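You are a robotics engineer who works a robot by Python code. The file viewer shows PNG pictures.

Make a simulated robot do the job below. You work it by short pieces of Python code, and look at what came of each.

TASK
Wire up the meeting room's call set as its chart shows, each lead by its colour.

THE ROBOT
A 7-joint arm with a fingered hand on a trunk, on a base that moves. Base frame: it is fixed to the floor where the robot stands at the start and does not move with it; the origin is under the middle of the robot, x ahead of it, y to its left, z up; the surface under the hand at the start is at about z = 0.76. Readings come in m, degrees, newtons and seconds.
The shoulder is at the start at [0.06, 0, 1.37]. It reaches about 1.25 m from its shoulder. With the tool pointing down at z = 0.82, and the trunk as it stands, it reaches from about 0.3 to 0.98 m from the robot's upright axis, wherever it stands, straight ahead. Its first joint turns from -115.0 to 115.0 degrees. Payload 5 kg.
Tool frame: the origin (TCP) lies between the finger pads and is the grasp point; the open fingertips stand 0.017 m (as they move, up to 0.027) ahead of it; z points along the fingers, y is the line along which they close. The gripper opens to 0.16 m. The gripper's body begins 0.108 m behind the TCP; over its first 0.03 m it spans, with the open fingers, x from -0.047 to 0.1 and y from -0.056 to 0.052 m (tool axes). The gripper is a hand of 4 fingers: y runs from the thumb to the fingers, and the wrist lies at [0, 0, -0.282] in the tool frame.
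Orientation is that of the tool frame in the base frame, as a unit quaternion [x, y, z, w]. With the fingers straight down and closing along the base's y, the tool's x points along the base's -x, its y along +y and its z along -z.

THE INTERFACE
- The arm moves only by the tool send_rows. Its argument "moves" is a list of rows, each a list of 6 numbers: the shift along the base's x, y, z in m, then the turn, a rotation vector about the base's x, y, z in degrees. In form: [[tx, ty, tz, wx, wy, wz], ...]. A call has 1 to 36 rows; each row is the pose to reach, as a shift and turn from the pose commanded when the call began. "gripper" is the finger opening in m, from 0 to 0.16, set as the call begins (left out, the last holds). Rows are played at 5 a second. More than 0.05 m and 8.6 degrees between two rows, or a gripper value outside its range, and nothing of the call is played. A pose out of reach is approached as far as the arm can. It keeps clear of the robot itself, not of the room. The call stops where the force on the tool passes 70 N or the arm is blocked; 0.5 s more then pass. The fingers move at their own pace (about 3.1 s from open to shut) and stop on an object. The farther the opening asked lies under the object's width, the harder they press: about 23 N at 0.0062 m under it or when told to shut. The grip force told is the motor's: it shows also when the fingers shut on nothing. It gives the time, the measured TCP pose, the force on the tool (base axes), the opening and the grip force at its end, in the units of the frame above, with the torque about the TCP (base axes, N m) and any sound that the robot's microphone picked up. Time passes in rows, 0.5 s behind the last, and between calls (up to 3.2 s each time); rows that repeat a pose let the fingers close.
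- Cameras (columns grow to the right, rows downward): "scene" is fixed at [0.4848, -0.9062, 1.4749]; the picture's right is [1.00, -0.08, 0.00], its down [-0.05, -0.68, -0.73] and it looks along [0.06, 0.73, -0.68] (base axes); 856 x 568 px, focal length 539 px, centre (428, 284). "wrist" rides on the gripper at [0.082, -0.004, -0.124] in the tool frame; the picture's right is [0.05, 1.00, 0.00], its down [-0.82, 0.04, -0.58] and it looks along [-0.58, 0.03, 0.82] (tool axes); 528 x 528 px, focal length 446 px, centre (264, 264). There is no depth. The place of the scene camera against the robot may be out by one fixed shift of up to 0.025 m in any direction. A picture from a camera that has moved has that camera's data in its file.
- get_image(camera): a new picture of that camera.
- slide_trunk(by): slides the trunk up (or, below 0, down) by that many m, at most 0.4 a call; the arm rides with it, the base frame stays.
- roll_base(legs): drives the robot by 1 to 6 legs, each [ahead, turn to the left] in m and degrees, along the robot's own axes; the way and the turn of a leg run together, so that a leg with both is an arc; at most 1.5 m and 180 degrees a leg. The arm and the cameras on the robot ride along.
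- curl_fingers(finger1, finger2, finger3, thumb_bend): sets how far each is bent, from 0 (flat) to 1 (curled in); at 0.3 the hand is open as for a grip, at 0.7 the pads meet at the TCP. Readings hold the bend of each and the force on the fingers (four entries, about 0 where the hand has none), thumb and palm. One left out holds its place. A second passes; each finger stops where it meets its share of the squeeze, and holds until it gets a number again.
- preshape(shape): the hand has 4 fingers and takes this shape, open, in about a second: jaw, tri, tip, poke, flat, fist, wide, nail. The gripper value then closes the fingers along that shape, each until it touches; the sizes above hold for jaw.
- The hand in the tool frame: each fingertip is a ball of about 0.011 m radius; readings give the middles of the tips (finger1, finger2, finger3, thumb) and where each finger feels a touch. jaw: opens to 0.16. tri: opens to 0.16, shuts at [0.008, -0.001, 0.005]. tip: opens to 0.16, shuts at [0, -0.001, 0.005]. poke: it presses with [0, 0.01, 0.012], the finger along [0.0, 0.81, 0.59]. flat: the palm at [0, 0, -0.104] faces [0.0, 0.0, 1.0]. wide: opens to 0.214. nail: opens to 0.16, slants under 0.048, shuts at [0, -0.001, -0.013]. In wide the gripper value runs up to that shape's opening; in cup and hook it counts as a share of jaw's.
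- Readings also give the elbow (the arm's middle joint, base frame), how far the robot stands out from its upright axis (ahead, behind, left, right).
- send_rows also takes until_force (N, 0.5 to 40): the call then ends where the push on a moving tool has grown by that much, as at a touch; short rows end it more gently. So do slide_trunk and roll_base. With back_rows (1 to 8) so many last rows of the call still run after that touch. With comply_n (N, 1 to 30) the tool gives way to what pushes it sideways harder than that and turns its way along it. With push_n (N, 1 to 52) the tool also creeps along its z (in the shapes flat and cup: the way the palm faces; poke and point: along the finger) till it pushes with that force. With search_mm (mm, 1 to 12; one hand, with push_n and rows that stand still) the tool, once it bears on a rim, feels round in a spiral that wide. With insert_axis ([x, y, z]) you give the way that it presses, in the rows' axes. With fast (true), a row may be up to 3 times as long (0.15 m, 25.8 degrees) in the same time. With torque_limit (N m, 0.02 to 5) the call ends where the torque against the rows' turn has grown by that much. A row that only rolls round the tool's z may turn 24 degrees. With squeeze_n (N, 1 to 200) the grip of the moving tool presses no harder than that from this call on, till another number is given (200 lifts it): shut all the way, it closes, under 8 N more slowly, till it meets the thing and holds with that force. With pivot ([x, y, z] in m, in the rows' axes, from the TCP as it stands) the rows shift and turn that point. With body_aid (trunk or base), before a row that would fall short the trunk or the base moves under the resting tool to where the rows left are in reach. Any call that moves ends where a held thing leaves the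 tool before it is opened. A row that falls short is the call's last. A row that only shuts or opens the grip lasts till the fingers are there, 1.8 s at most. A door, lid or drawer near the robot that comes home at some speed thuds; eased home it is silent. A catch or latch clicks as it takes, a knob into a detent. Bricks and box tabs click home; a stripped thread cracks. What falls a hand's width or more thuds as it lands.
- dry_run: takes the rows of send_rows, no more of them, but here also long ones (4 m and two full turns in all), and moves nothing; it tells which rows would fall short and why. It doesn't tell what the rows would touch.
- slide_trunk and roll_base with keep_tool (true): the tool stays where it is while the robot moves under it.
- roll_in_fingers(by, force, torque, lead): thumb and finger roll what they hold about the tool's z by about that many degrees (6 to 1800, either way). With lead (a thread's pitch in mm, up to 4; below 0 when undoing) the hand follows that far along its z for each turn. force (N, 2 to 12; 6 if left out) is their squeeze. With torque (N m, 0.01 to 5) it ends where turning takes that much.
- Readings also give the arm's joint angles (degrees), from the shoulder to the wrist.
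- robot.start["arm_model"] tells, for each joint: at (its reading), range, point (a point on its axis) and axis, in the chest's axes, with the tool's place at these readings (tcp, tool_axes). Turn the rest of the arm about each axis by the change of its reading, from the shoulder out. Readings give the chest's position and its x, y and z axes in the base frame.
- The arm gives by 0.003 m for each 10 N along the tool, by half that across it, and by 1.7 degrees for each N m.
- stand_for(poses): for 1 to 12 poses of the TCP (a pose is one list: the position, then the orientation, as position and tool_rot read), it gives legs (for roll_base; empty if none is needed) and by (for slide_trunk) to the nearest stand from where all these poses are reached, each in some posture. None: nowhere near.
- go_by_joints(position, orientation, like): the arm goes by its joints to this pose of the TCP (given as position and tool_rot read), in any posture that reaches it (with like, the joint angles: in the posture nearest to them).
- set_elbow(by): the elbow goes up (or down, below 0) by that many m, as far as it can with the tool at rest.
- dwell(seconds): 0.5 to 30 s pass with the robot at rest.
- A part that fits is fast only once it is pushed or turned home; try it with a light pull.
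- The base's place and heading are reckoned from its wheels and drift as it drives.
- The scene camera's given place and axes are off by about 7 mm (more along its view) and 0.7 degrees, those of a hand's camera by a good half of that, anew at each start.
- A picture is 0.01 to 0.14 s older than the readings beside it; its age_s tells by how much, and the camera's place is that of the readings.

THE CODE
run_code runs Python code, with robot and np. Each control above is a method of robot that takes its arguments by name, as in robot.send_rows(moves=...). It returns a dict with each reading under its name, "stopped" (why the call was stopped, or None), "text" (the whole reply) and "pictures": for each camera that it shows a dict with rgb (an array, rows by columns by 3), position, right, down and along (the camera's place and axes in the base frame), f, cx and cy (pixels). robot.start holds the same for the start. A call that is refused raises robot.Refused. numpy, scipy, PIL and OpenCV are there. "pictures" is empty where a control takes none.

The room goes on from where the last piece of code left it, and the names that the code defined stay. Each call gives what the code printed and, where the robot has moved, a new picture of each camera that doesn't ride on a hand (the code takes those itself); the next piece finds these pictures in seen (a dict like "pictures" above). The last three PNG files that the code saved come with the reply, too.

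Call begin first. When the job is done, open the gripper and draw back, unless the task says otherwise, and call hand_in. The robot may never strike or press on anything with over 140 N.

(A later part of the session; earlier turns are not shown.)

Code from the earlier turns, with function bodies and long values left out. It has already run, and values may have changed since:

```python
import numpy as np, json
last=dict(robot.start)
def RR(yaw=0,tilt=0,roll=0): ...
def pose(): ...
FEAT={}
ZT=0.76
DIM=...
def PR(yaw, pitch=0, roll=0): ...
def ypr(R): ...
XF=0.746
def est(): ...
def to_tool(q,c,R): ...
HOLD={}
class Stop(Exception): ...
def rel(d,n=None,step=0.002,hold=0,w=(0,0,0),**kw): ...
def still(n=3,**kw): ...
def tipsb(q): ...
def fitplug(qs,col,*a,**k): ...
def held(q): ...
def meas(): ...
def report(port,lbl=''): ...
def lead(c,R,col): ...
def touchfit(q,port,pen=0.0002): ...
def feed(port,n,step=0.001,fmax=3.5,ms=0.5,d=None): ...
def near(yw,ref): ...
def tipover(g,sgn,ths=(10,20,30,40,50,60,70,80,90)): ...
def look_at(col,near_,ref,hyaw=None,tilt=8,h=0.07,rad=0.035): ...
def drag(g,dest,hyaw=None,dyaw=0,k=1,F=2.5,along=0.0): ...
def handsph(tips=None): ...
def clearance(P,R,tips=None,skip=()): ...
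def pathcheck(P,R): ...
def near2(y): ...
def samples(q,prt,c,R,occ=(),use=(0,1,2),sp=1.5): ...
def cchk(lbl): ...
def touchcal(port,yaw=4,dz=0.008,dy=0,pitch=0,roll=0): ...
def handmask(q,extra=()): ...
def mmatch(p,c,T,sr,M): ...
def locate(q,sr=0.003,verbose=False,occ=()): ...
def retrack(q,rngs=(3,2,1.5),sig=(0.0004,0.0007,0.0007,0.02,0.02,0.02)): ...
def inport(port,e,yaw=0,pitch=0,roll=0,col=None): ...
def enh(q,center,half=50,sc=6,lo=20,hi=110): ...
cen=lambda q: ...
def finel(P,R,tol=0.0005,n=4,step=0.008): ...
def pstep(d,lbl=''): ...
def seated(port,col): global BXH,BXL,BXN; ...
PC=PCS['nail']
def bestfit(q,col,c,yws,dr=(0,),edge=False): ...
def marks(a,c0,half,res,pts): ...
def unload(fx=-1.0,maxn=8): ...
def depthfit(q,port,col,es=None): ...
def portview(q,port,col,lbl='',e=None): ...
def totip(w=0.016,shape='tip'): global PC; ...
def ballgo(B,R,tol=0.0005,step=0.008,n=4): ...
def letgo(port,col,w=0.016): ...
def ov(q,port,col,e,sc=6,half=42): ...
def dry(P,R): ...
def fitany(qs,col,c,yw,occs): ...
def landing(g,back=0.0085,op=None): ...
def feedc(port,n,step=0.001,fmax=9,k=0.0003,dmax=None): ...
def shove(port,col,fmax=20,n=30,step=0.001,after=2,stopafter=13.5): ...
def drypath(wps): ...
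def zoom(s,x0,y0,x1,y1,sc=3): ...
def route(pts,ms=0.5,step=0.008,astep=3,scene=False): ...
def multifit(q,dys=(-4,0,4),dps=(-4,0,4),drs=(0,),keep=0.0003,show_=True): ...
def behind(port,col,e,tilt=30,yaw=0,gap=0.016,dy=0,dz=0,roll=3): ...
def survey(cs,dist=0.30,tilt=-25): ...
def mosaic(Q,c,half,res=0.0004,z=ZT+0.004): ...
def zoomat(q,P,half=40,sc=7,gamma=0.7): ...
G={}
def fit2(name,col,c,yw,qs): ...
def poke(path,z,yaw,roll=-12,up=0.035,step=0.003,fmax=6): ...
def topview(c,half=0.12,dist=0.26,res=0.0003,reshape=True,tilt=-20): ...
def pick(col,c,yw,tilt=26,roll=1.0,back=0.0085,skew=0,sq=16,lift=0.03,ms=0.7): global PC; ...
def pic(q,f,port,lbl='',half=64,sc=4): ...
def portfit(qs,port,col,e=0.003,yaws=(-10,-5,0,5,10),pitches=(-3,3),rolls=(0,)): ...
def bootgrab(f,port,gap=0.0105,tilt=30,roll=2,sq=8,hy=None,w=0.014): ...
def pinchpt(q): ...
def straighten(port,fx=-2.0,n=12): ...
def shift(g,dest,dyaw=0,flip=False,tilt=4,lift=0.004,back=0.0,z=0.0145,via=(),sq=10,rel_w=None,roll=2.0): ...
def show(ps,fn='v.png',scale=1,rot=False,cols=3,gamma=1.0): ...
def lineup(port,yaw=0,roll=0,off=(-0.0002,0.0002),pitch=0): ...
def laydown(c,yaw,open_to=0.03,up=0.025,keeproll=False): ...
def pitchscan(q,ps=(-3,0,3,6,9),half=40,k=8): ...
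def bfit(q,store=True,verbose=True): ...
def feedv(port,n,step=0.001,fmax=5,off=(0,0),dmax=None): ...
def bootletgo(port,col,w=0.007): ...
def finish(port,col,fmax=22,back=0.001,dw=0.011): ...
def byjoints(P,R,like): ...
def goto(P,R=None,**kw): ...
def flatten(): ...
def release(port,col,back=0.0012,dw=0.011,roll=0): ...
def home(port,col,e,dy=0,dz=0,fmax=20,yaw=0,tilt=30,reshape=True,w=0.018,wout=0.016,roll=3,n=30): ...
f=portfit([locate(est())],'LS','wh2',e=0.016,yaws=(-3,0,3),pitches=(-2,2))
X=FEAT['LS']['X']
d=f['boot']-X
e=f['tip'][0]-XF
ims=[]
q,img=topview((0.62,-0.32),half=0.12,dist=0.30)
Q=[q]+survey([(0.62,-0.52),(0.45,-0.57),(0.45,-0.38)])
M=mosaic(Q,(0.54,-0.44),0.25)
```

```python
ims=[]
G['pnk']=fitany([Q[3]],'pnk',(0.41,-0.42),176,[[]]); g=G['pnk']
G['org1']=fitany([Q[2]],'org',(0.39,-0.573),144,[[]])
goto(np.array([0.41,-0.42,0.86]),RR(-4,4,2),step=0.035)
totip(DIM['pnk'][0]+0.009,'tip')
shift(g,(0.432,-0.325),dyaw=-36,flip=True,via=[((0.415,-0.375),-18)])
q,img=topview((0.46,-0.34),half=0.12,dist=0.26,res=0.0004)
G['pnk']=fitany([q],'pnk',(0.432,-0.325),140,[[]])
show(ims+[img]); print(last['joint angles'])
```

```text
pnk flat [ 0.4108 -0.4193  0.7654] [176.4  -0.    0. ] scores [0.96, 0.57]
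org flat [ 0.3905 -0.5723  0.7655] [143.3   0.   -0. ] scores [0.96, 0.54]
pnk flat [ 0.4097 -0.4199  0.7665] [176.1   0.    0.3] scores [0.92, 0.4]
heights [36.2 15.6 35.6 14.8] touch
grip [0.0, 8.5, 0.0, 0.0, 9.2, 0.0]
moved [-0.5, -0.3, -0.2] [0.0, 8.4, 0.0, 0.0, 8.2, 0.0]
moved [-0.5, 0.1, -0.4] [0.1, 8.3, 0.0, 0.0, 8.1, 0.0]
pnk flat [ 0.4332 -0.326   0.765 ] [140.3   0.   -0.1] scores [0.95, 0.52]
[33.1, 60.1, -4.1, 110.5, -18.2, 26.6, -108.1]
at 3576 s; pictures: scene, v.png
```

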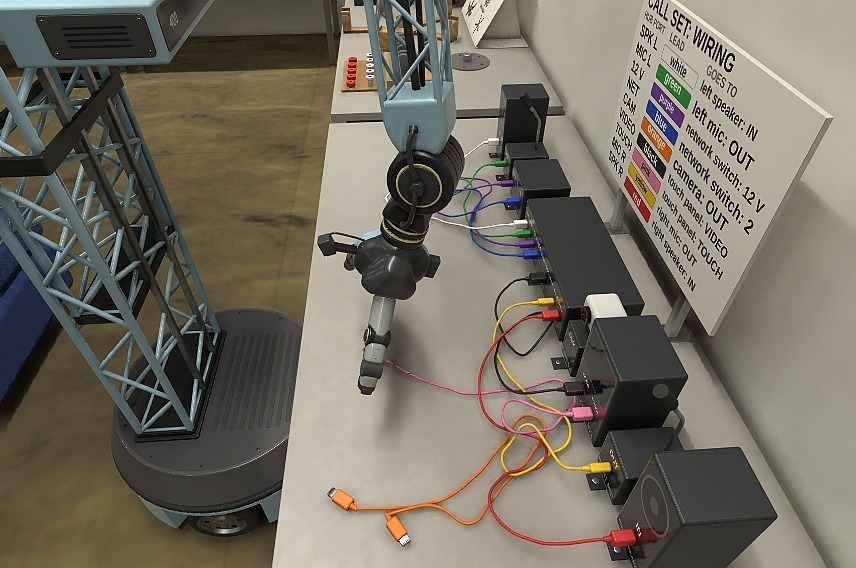

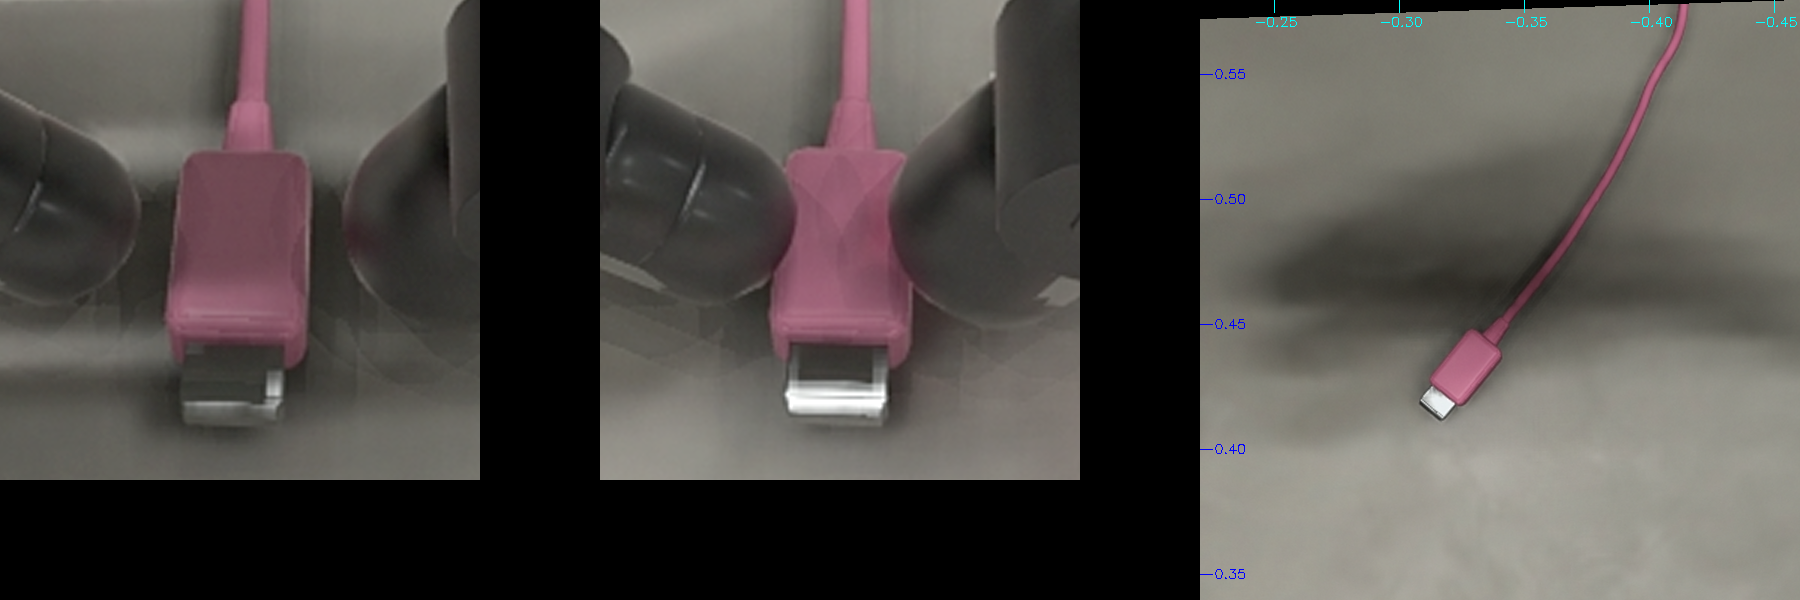

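```python
ims=[]
g=G['pnk']; yw=ypr(g['R'])[0]
goto(np.array([0.45,-0.30,1.0]),RR(0,5,0),step=0.03)
totip(DIM['pnk'][0]+0.010,'nail')
byjoints([0.45,-0.30,1.0],RR(70,15,0),[5,70,-40,115,-110,-45,-65])
R=RR(yw+3,24,2.5); P=np.r_[g['c'][:2],ZT+0.0133]+PR(yw)@[-0.009,0,0]-R@PC
drypath([(P+[0,0,0.06],R),(P,R),(np.array([0.45,-0.16,0.81]),RR(125,24,2.5)),(np.array([0.58,-0.2,0.83]),RR(60,24,2.5)),(np.array([0.70,-0.364,0.81]),RR(4,24,2.5))])
```

```text
None [ 0.4491 -0.3011  0.9994] [12.2, 49.5, -39.3, 124.3, -110.8, -46.5, -85.2] [0.4457, -0.1111, 1.6538]
every row is in reach
fingertips at the last pose, as now bent (base frame): [[0.658, -0.241, 0.817], [0.694, -0.34, 0.823], [0.713, -0.239, 0.842], [0.698, -0.39, 0.821]]
at 3589 s; pictures: scene
```

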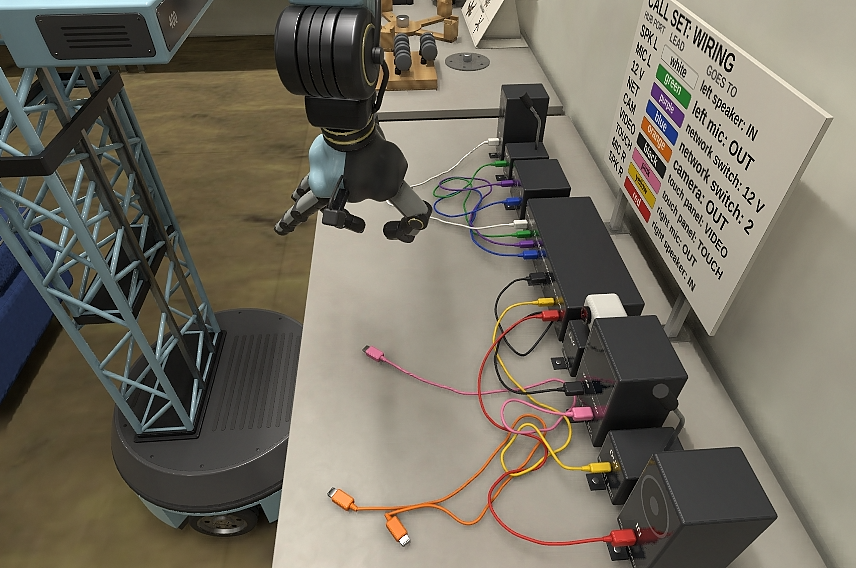

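```python
ims=[]; sc=[]
goto(P+[0,0,0.06],R,step=0.03)
q,f=pick('pnk',g['c'],yw,tilt=26,skew=4,roll=2.5,back=0.0095,sq=18,lift=0.02)
flatten(); show(ims)
```

```text
pnk flat [ 0.4334 -0.3251  0.7667] [140.7   0.3   0. ] scores [0.92, 0.51]
heights [ 8.  13.1 34.  14.7] [2.7, 0.1, 0.0, 0.0, 5.2, 0.1] [0.2, 3.0, 7.6]
pnk [ 0.4344 -0.3258  0.7663] [140.9   0.2  -0.1] rms 0.25 125
balls in plug [[-9.8, 24.3, 6.9], [-7.1, -25.3, 8.4]]
shut [4.1, 14.5, 0.1, 0.1, 16.6, 0.0] 0.0113
inhand tip [ 0.4173 -0.3102  0.7848] ypr [142.8   1.3   0.9] rel hand [ -2.3 -24.6  -2.8] balls in plug [[-8.3, 16.9, 6.1], [-8.9, -17.0, 7.0]] rms 0.26 58
bend [0.0, 0.73, 0.0, 0.57]
at 3606 s; pictures: scene, v.png
```

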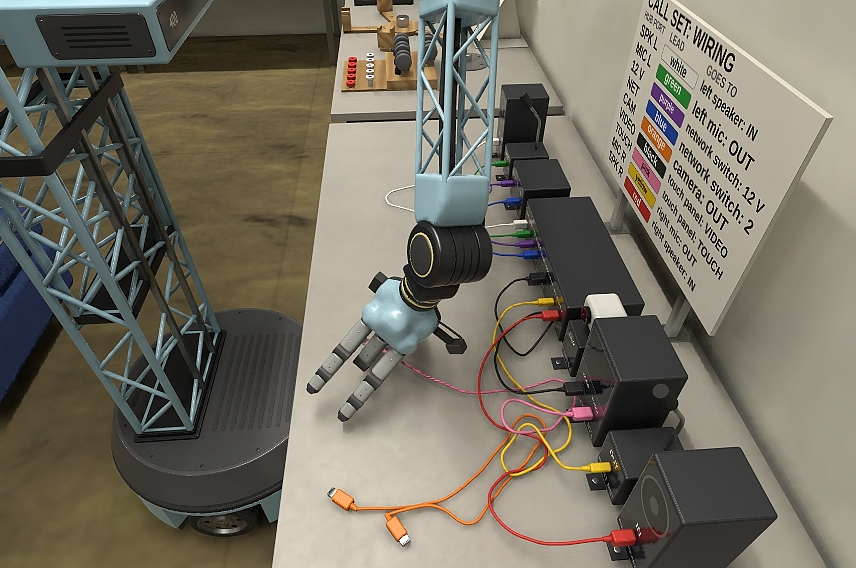

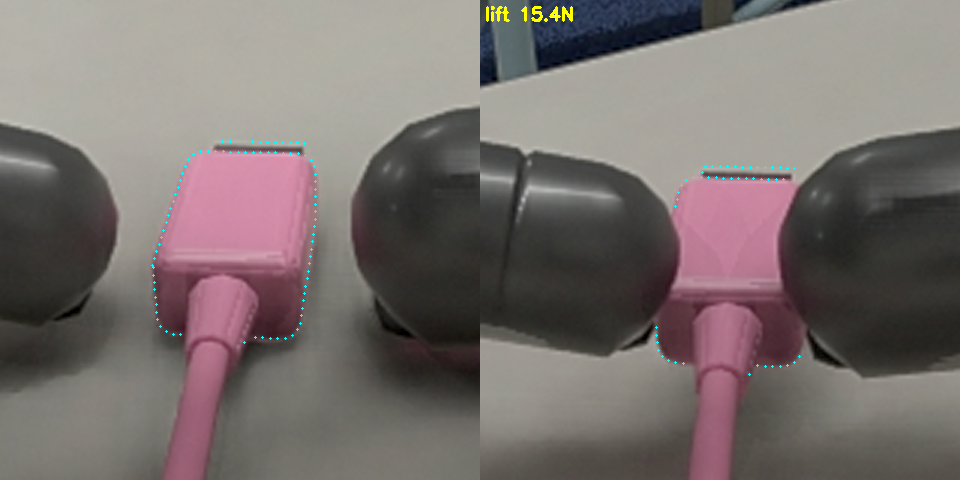

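```python
ims=[]; sc=[]
route([((0.425,-0.25,0.788),132),((0.435,-0.19,0.79),125),((0.445,-0.125,0.79),122)],scene=True,ms=0.45,step=0.006)
show(ims,cols=4); show([s['rgb'][260:520,380:640] for s in sc],fn='s.png',scale=2.4,cols=3)
```

```text
132 0.89 [-0.6, 0.2, 0.5] 15.4 [0.0007, 0.0072, -0.0121] [0.0001, -0.0105, -0.0125]
125 0.88 [0.3, 0.4, 0.4] 15.5 [0.0013, 0.0074, -0.0123] [-0.0004, -0.0098, -0.0119]
122 0.89 [0.4, -0.7, 0.1] 15.5 [0.0009, 0.0067, -0.0113] [0.0003, -0.0099, -0.0113]
at 3613 s; pictures: scene, v.png, s.png
```

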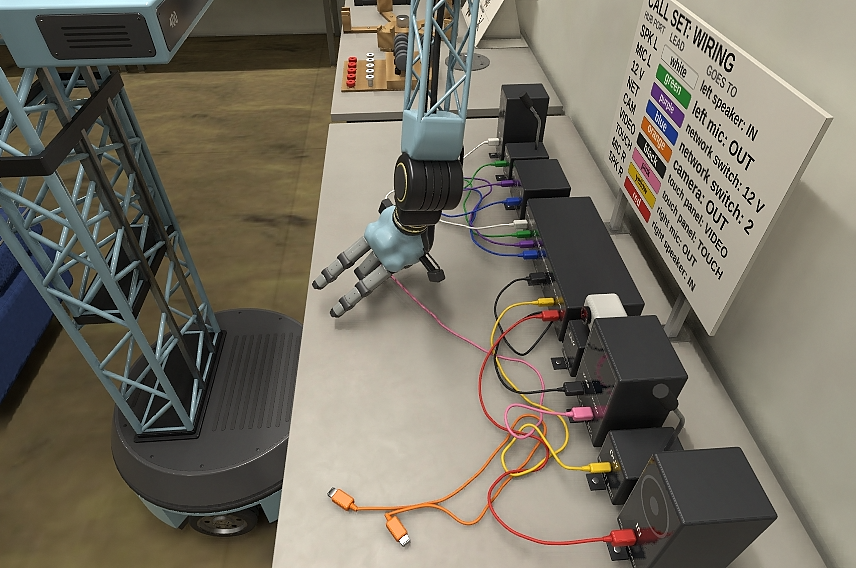

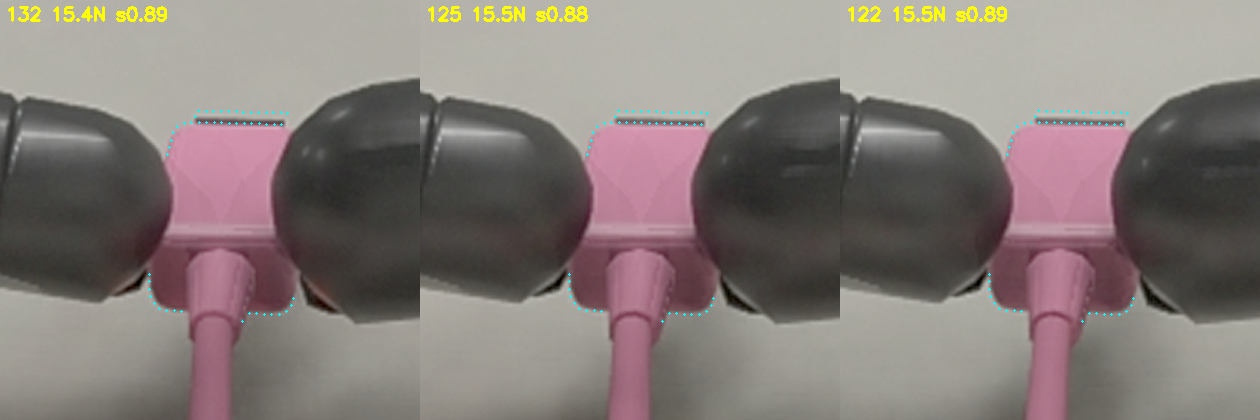

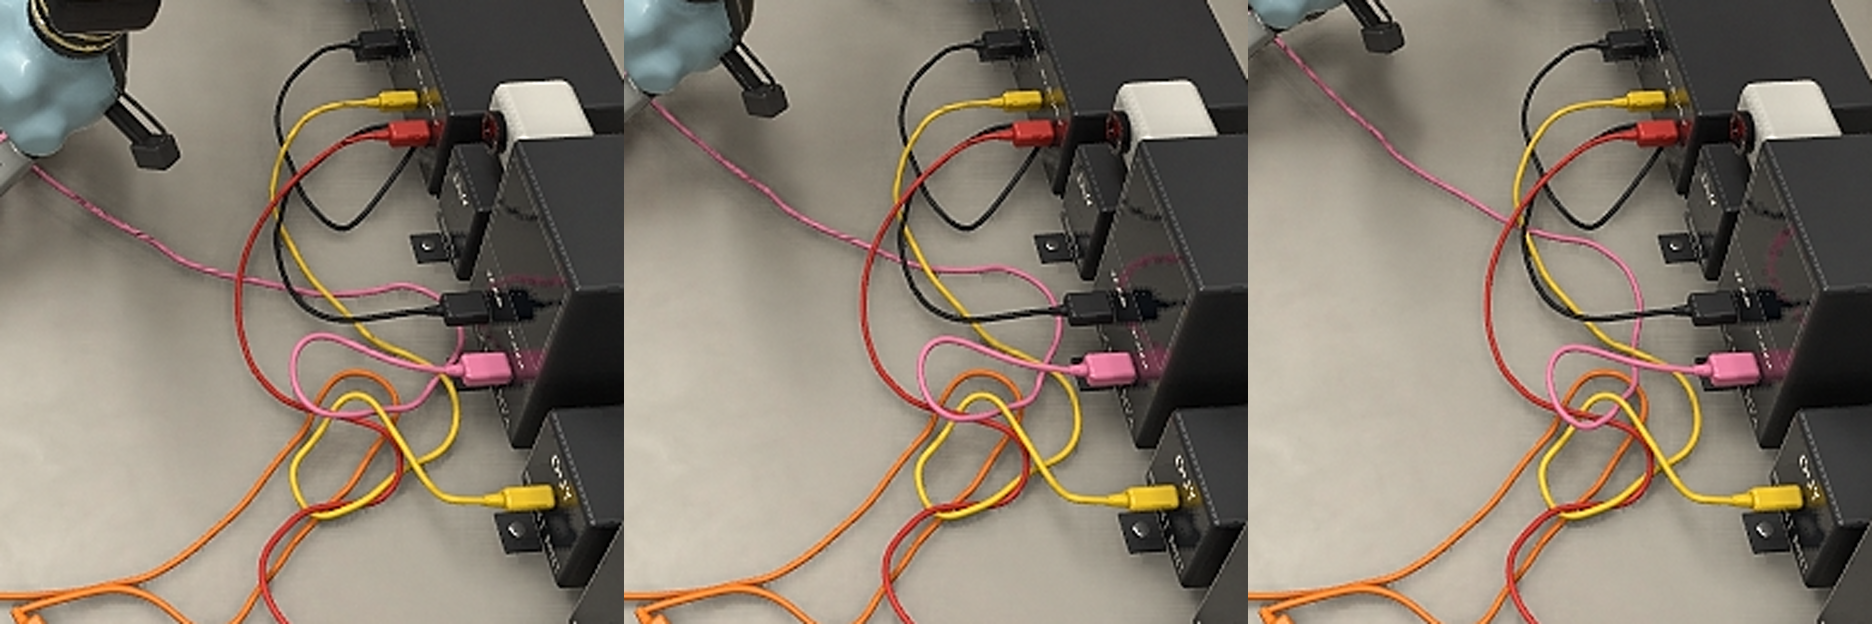

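```python
ims=[]; sc=[]
route([((0.52,-0.15,0.81),80),((0.595,-0.205,0.828),40),((0.645,-0.28,0.835),5),((0.675,-0.355,0.835),-3),((0.70,-0.368,0.825),2),((0.724,-0.364,0.812),4)],scene=True,ms=0.45)
show(ims,cols=4); show([s['rgb'][220:480,380:640] for s in sc],fn='s.png',scale=2.2,cols=3)
```

```text
80 0.88 [-0.1, -0.4, -0.4] 15.3 [0.0011, 0.0069, -0.0109] [0.0005, -0.0095, -0.0114]
40 0.87 [0.2, 0.5, 0.2] 15.3 [0.0014, 0.0068, -0.0112] [0.0007, -0.0094, -0.011]
5 0.83 [0.9, -0.2, 0.5] 15.0 [0.0018, 0.0069, -0.0111] [0.0004, -0.0099, -0.0106]
-3 0.84 [-0.9, -0.3, -0.3] 14.9 [0.0008, 0.0067, -0.0114] [-0.0003, -0.0102, -0.0108]
2 0.84 [0.1, 1.0, 0.2] 14.9 [0.0013, 0.0075, -0.0106] [0.0001, -0.0098, -0.0111]
4 0.79 [0.0, 0.5, 0.1] 14.9 [0.001, 0.0072, -0.0105] [-0.0002, -0.0104, -0.0109]
at 3628 s; pictures: scene, v.png, s.png
```

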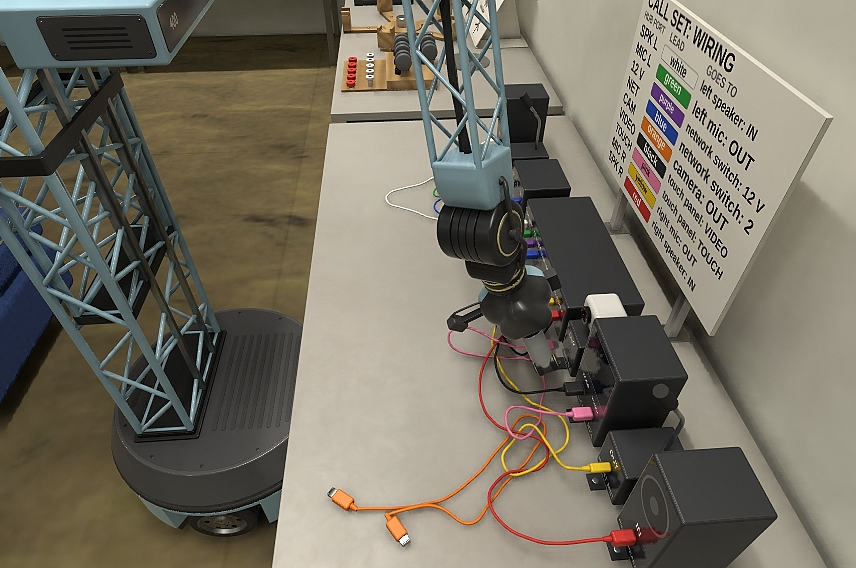

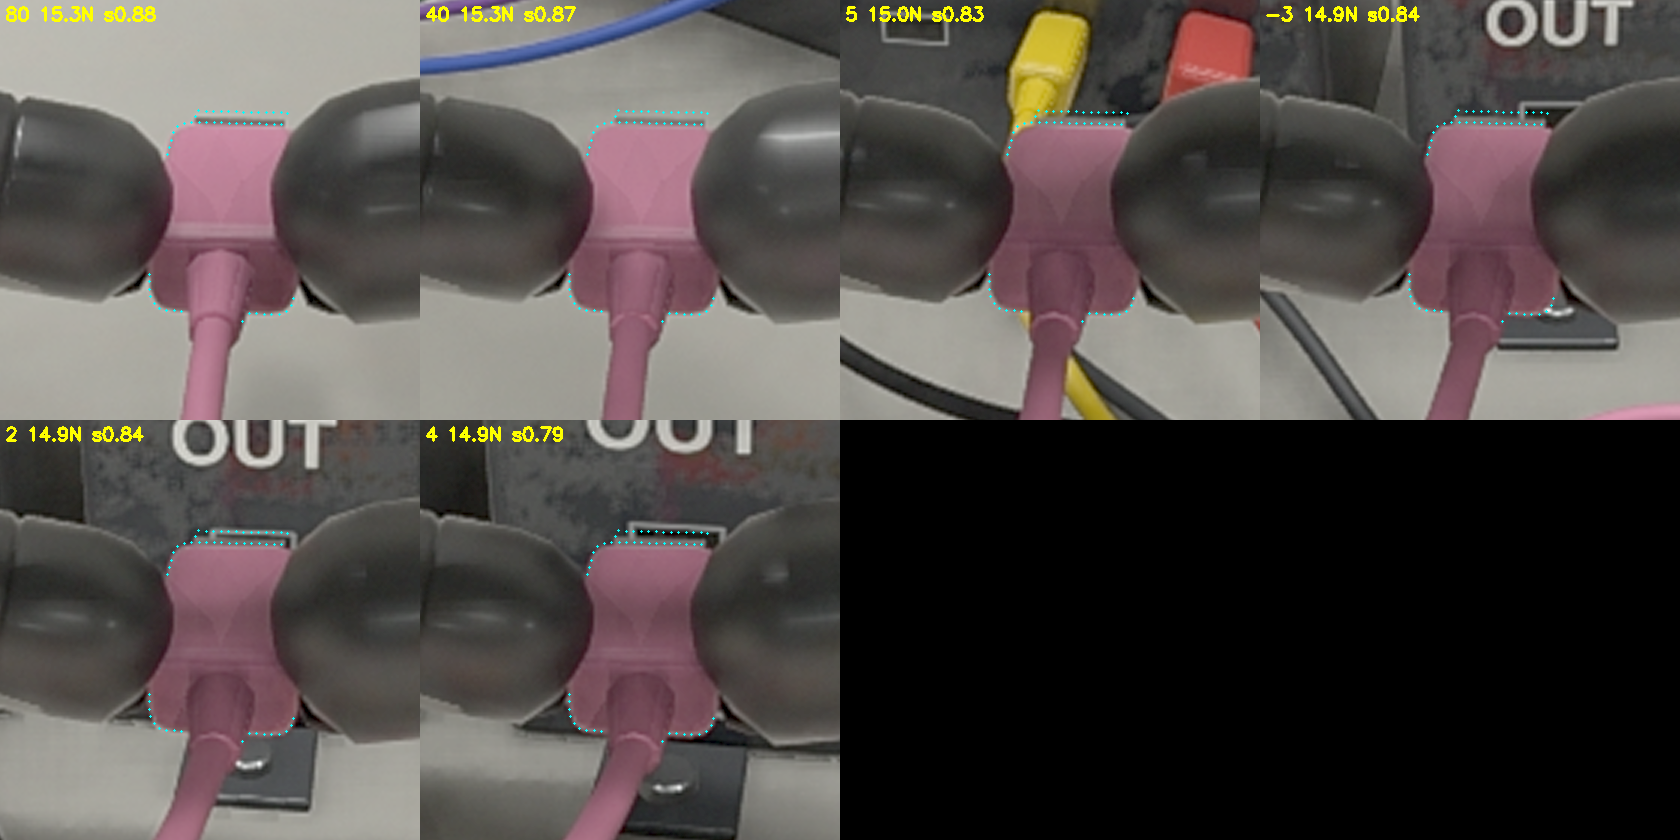

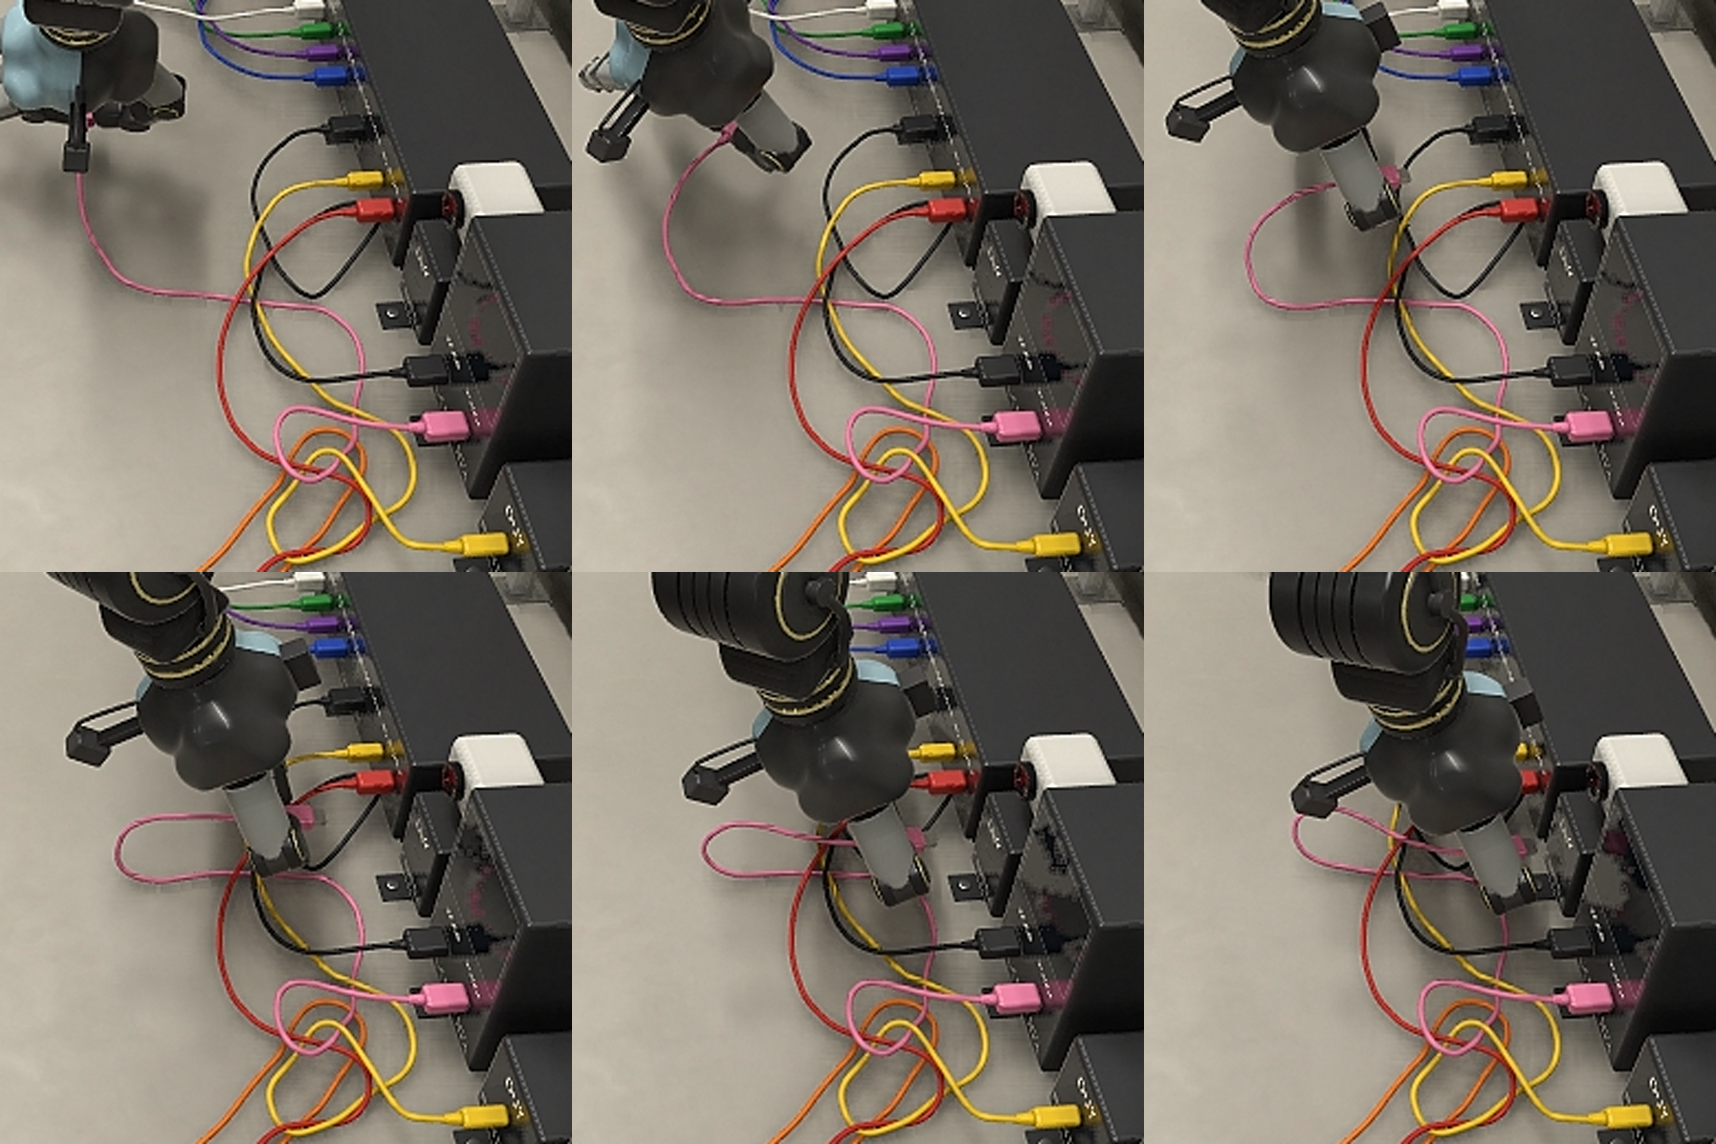

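```python
ims=[]
multifit(est(),dys=(-2,0,2),dps=(-2,0,2),keep=0.0003,show_=False)
ok=touchcal('CAM',yaw=5,dz=0.007); print(ok)
multifit(est(),dys=(-2,0,2),dps=(-3,0,3),keep=0.0001)
q,f=lineup('CAM',yaw=1.5,off=(-0.0002,0.0006))
show(ims)
```

```text
0.957 0.19 [ 0.7004 -0.3664  0.8118] [ 4.3  0.4 -0.2]
   0.957 0.18 [ 0.7004 -0.3664  0.8118] [ 4.3  0.5 -0.3]
   0.956 0.18 [ 0.7003 -0.3665  0.8118] [ 4.2  0.4 -0.3]
   0.955 0.19 [ 0.7004 -0.3664  0.8118] [ 4.4  0.4 -0.1]
tip [ 0.723  -0.3648  0.812 ] rel hand [ -1.9 -24.1  -2.8] balls [[-8.1, 16.9, 6.5], [-8.8, -17.0, 7.3]]
 align 1 [ 1.4 -0.4  0.3] [ 0.2 -0.1  0.3] score 0.95
 align 1 [ 0.2 -0.3 -0.3] [ 0.1 -0.1  0.3] score 0.95
touch at -1.1 [-2.78, 0.33, -0.08] [-0.04, 0.0, 0.0] [0.0, 15.1, 0.0, 0.0, 14.1, 0.1] score 0.67 f3x 0.7370477271891464
shift along ray mm [ 1.4  0.2 -0.8]
True
   0.956 0.21 [ 0.7217 -0.3651  0.8049] [ 4.7  0.3 -0.4]
   0.952 0.22 [ 0.7217 -0.3652  0.8049] [ 4.8  0.2 -0.3]
   0.952 0.21 [ 0.7217 -0.3652  0.8049] [ 4.6  0.3 -0.5]
   0.951 0.22 [ 0.7217 -0.3652  0.8049] [ 4.7  0.2 -0.4]
tip [ 0.7442 -0.3633  0.805 ] rel hand [ -1.9 -23.6  -3.1] balls [[-9.2, 16.7, 7.8], [-9.9, -17.2, 8.4]]
 align 2 [-0.2 -0.2 -0.2] [ 0.1  0.3 -0.2] score 0.96
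   0.96 0.2 [ 0.7155 -0.3641  0.8003] [2.  0.4 0. ]
   0.96 0.2 [ 0.7155 -0.3641  0.8003] [2.  0.5 0. ]
   0.96 0.2 [ 0.7155 -0.3641  0.8003] [2.1 0.4 0. ]
   0.96 0.2 [ 0.7155 -0.3641  0.8003] [ 2.   0.4 -0. ]
tip [ 0.7381 -0.3633  0.8004] rel hand [ -1.6 -23.6  -2.8] balls [[-9.1, 16.7, 7.7], [-9.9, -17.2, 8.4]]
 align 4 [-0.1 -0.4  0.1] [-0.   0.4 -0.5] score 0.96
al depth -1.9 dy 0.2 dz 0.5 ypr [2.  0.4 0. ] score 0.95 f3x 0.7421 F [0.23, 0.05, -0.22] ff [0.0, 14.6, 0.0, 0.0, 14.3, 0.0]
at 3642 s; pictures: scene, v.png
```

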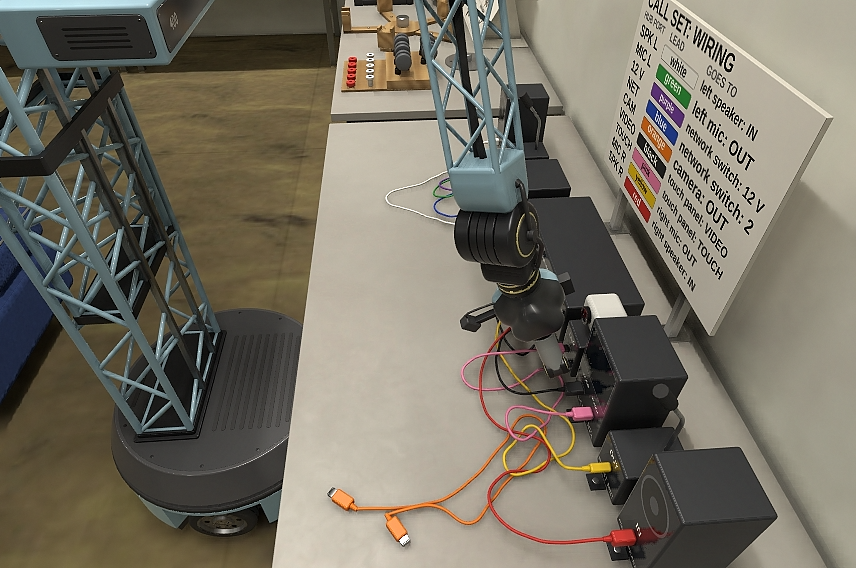

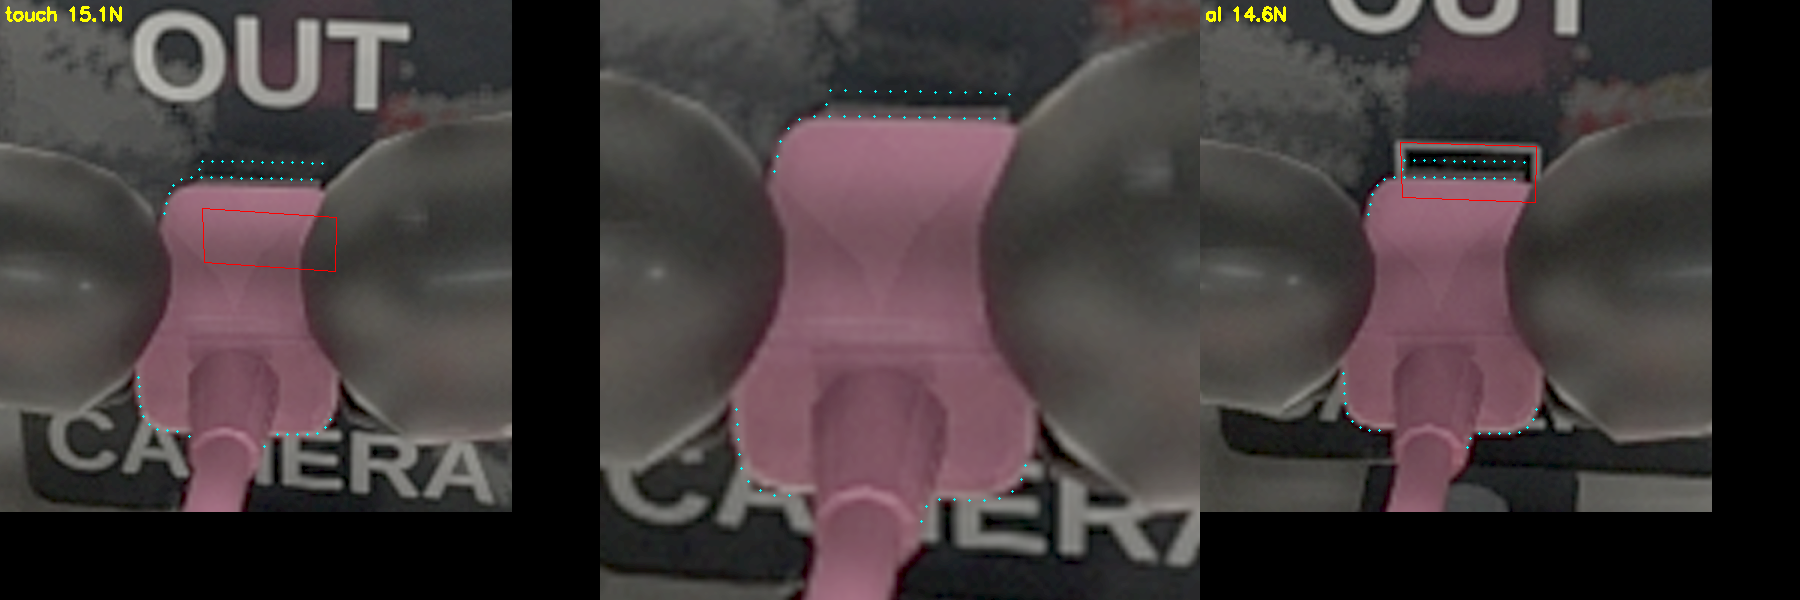

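```python
ims=[]
q,f=feedv('CAM',8,fmax=4.2,off=(-0.0002,0.0007),dmax=0.0042)
f=portfit([q],'CAM','pnk',e=0.003,yaws=(-1,2,5),pitches=(-3,0,3))
show(ims)
```

```text
depth -0.6 dy -0.0 dz 1.1 [-0.52, 0.06, -0.09] [14.6, 0.0, 0.0, 14.1] score 0.95  
depth 0.6 dy -0.2 dz 0.1 [-1.99, 0.59, 0.42] [15.0, 0.0, 0.1, 14.2] score 0.73  
depth 1.1 dy -0.4 dz 0.3 [-2.35, 0.5, 0.49] [15.0, 0.0, 0.0, 14.0] score 0.79  
depth 0.5 dy -0.3 dz 0.9 [-3.09, 0.08, 0.49] [15.0, 0.0, 0.0, 14.3] score 0.90  
depth 2.4 dy -0.5 dz 0.6 [-4.52, 0.73, 0.64] [15.3, 0.0, 0.1, 14.1] score 0.93  
portfit depth 2.9 ypr [2.6 0.9 0.2] boot end [-43.   -2.1  -0.3] score 0.95
at 3647 s; pictures: scene, v.png
```

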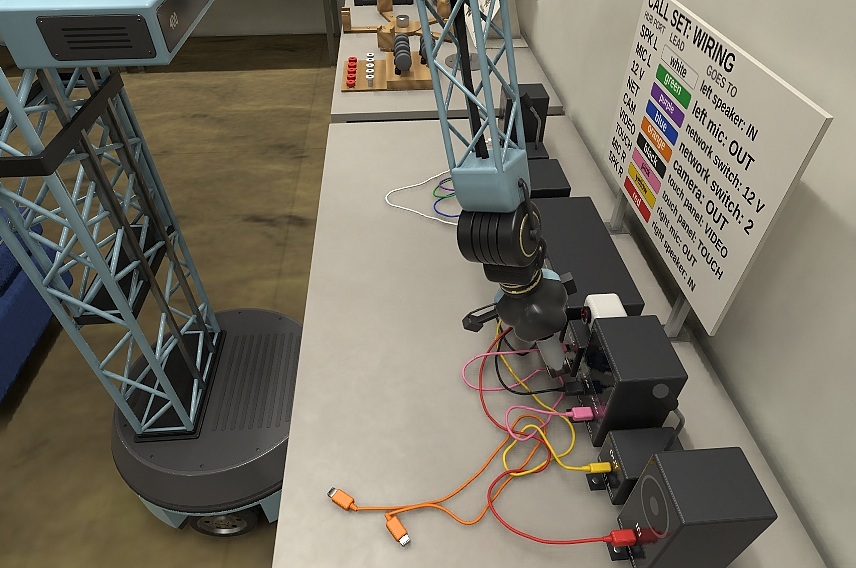

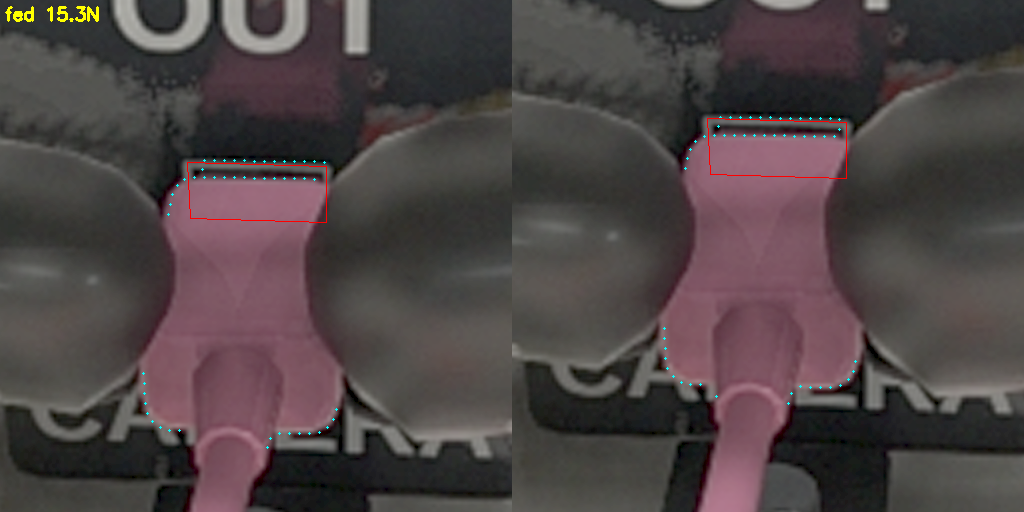

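```python
ims=[]
q,f=feedv('CAM',2,fmax=6,off=(-0.0002,0.0006),dmax=0.0042)
f=portfit([q],'CAM','pnk',e=0.003,yaws=(-1,2,5),pitches=(-3,0,3))
e=f['tip'][0]-XF
if e>0.0031:
    e,s=release('CAM','pnk',back=0.0012,dw=0.009)
    fS=portfit([locate(est())],'CAM','pnk',e=0.003)
show(ims)
```

```text
depth 2.6 dy -0.3 dz 0.7 [-5.13, 0.22, 0.58] [15.2, 0.0, 0.0, 14.8] score 0.95  
depth 3.0 dy -0.1 dz 1.1 [-6.03, -0.03, 1.21] [15.2, 0.2, 0.1, 15.3] score 0.92  
portfit depth 4.2 ypr [1.9 0.8 0.8] boot end [-41.8  -1.4  -0.2] score 0.94
opened [-1.66, -0.1, 0.6] [0.0, 0.0, 1.9, 0.1, 0.0, 0.0]
released depth 3.5 score 0.34
portfit depth 2.2 ypr [-5.7  1.  -1.5] boot end [-43.6   4.    0.3] score 0.89
at 3655 s; pictures: scene, v.png
```

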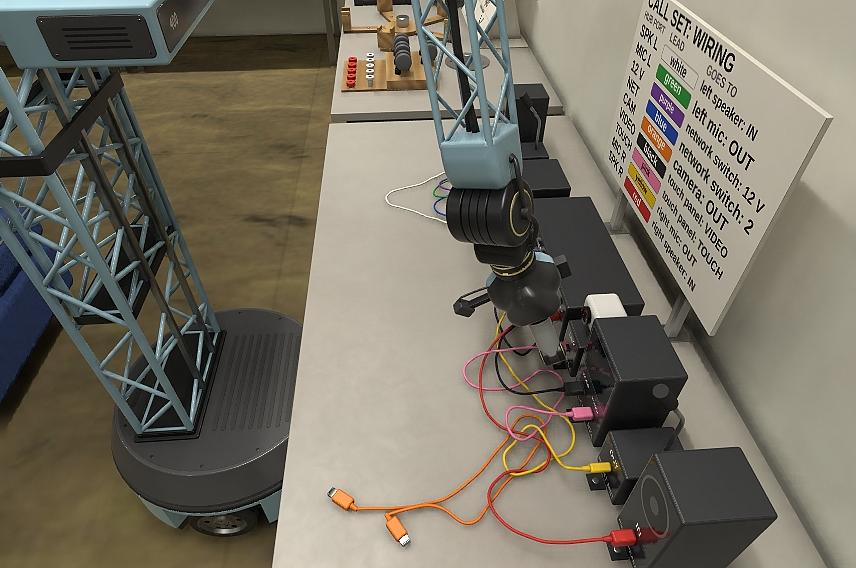

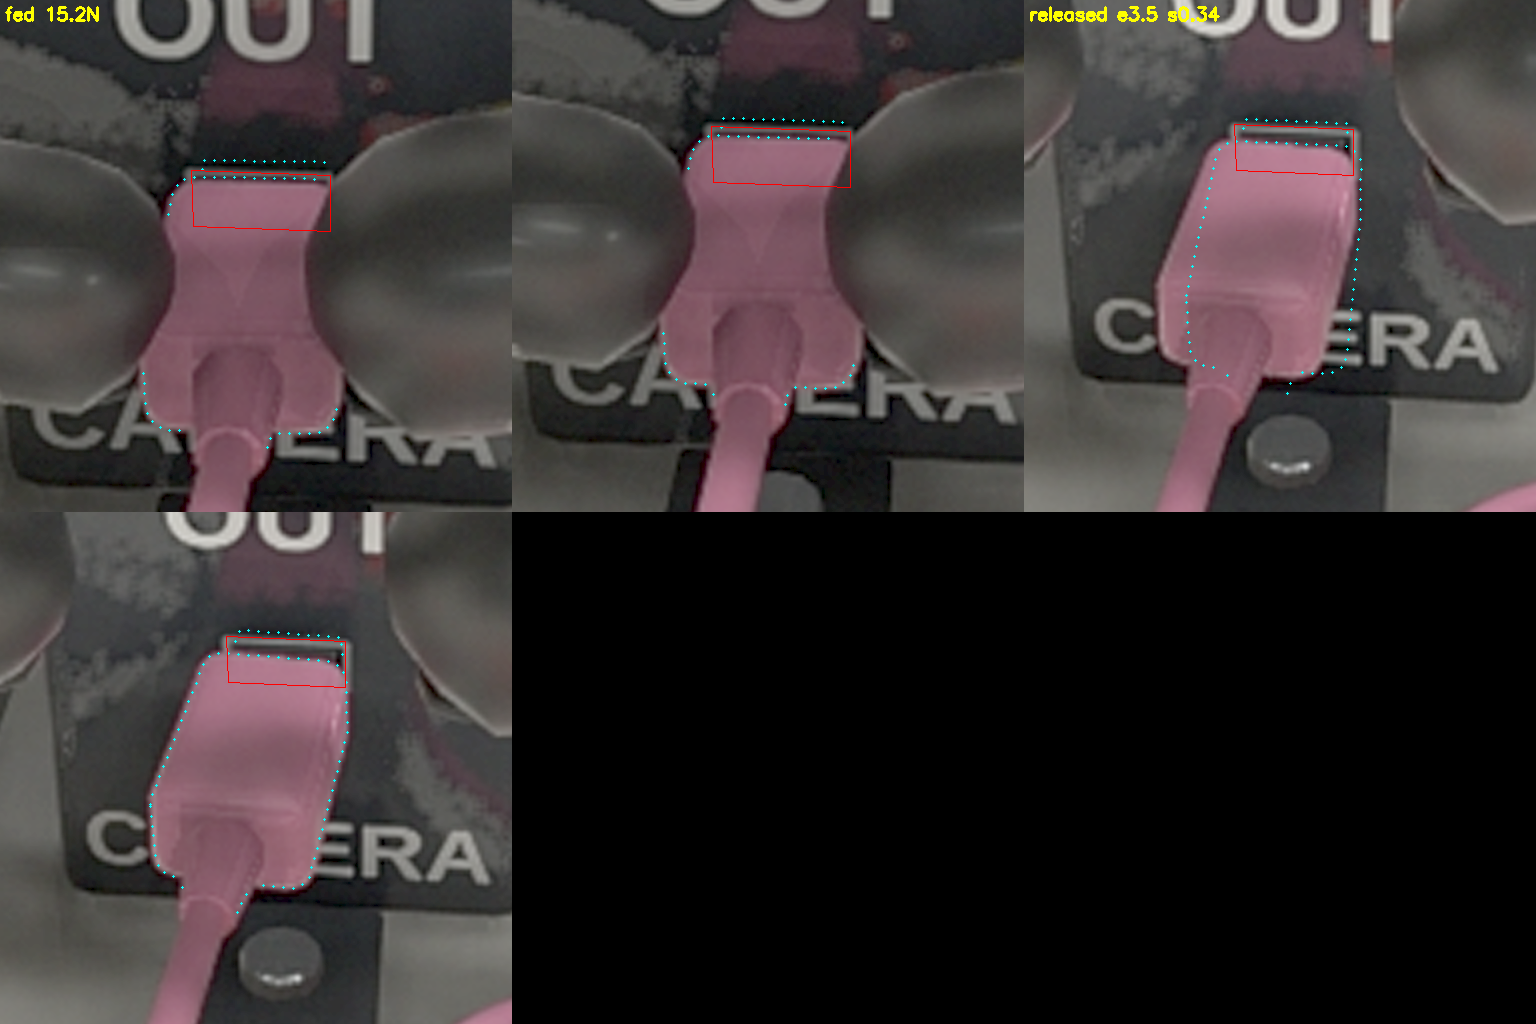

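```python
ims=[]
def regrip(port,col,fS,gap=0.008,tilt=20,roll=4,hy=-1,w=0.014,sq=16):
    p,_=pose(); goto(np.array([min(p[0],0.675),p[1],max(p[2],0.85)]),step=0.012); totip(w); flatten()
    R=RR(hy,tilt,roll); goto(fS['rear']+[-0.016,0,0.03]-R@PC,R,step=0.008,hold=3)
    y0=ypr(fS['R'])[0]; q=locate(est()); f=portfit([q],port,col,e=0.003,yaws=(y0-3,y0,y0+3),pitches=(-2,2))
    if f['score']<0.8: raise Stop('plug not as expected')
    u=f['R'][:,0]; B=f['rear']-u*gap; B[2]=0.5*(B[2]+FEAT[port]['X'][2])
    goto(B-u*0.005+[0,0,0.016]-R@PC,R,step=0.008); goto(B-u*0.004+[0,0,0.004]-R@PC,R,step=0.004)
    q=ballgo(B,R,step=0.003); f=portfit([q],port,col,e=0.003,yaws=(y0-3,y0,y0+3),pitches=(-2,2))
    print('balls in plug',np.round(1000*(tipsb(q)[[1,3]]-f['rear'])@f['R'],1).tolist(),last['mean force'],last['finger forces'])
    still(10,gripper=0.0,squeeze_n=sq); print('closed',last['mean force'],last['finger forces'],last['touch']); flatten()
    q=locate(est()); f=portfit([q],port,col,e=0.003,yaws=(y0,y0/2,0),pitches=(-2,2))
    print('balls in plug',np.round(1000*(tipsb(q)[[1,3]]-f['rear'])@f['R'],1).tolist(),last['mean force'],last['finger forces'],last['touch'])
    HOLD['col']=col; HOLD['c'],HOLD['R']=to_tool(q,f['c'],f['R']); return q,f
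q,f=regrip('CAM','pnk',fS)
show(ims)
```

```text
bend [0.01, 0.67, 0.0, 0.67]
portfit depth 3.4 ypr [-5.1  0.9 -0.7] boot end [-42.4   4.1  -0.4] score 0.92
portfit depth 2.5 ypr [-7.3  0.8 -1.6] boot end [-43.1   5.6   0.2] score 0.89
balls in plug [[-9.2, 16.0, 0.5], [-6.0, -20.7, -2.3]] [0.09, -0.03, 0.25] [0.1, 0.0, 0.1, 0.0, 0.0, 0.0]
closed [-1.98, -1.48, -0.05] [0.1, 10.7, 0.0, 0.0, 14.2, 0.0] [None, [-0.0017, 0.0038, 0.0051], None, [-0.0071, -0.0082, 0.0058]]
bend [0.0, 0.7, 0.01, 0.69]
portfit depth 2.1 ypr [-2.9 -5.2  0.8] boot end [-43.7   2.1   4.2] score 0.95
balls in plug [[-8.7, 10.9, -3.6], [-8.5, -12.3, -4.5]] [-3.4, -2.39, -0.2] [0.0, 11.0, 0.0, 0.0, 13.7, 0.0] [None, [-0.0028, 0.0033, 0.006], None, [-0.0073, -0.0081, 0.007]]
at 3676 s; pictures: scene, v.png
```

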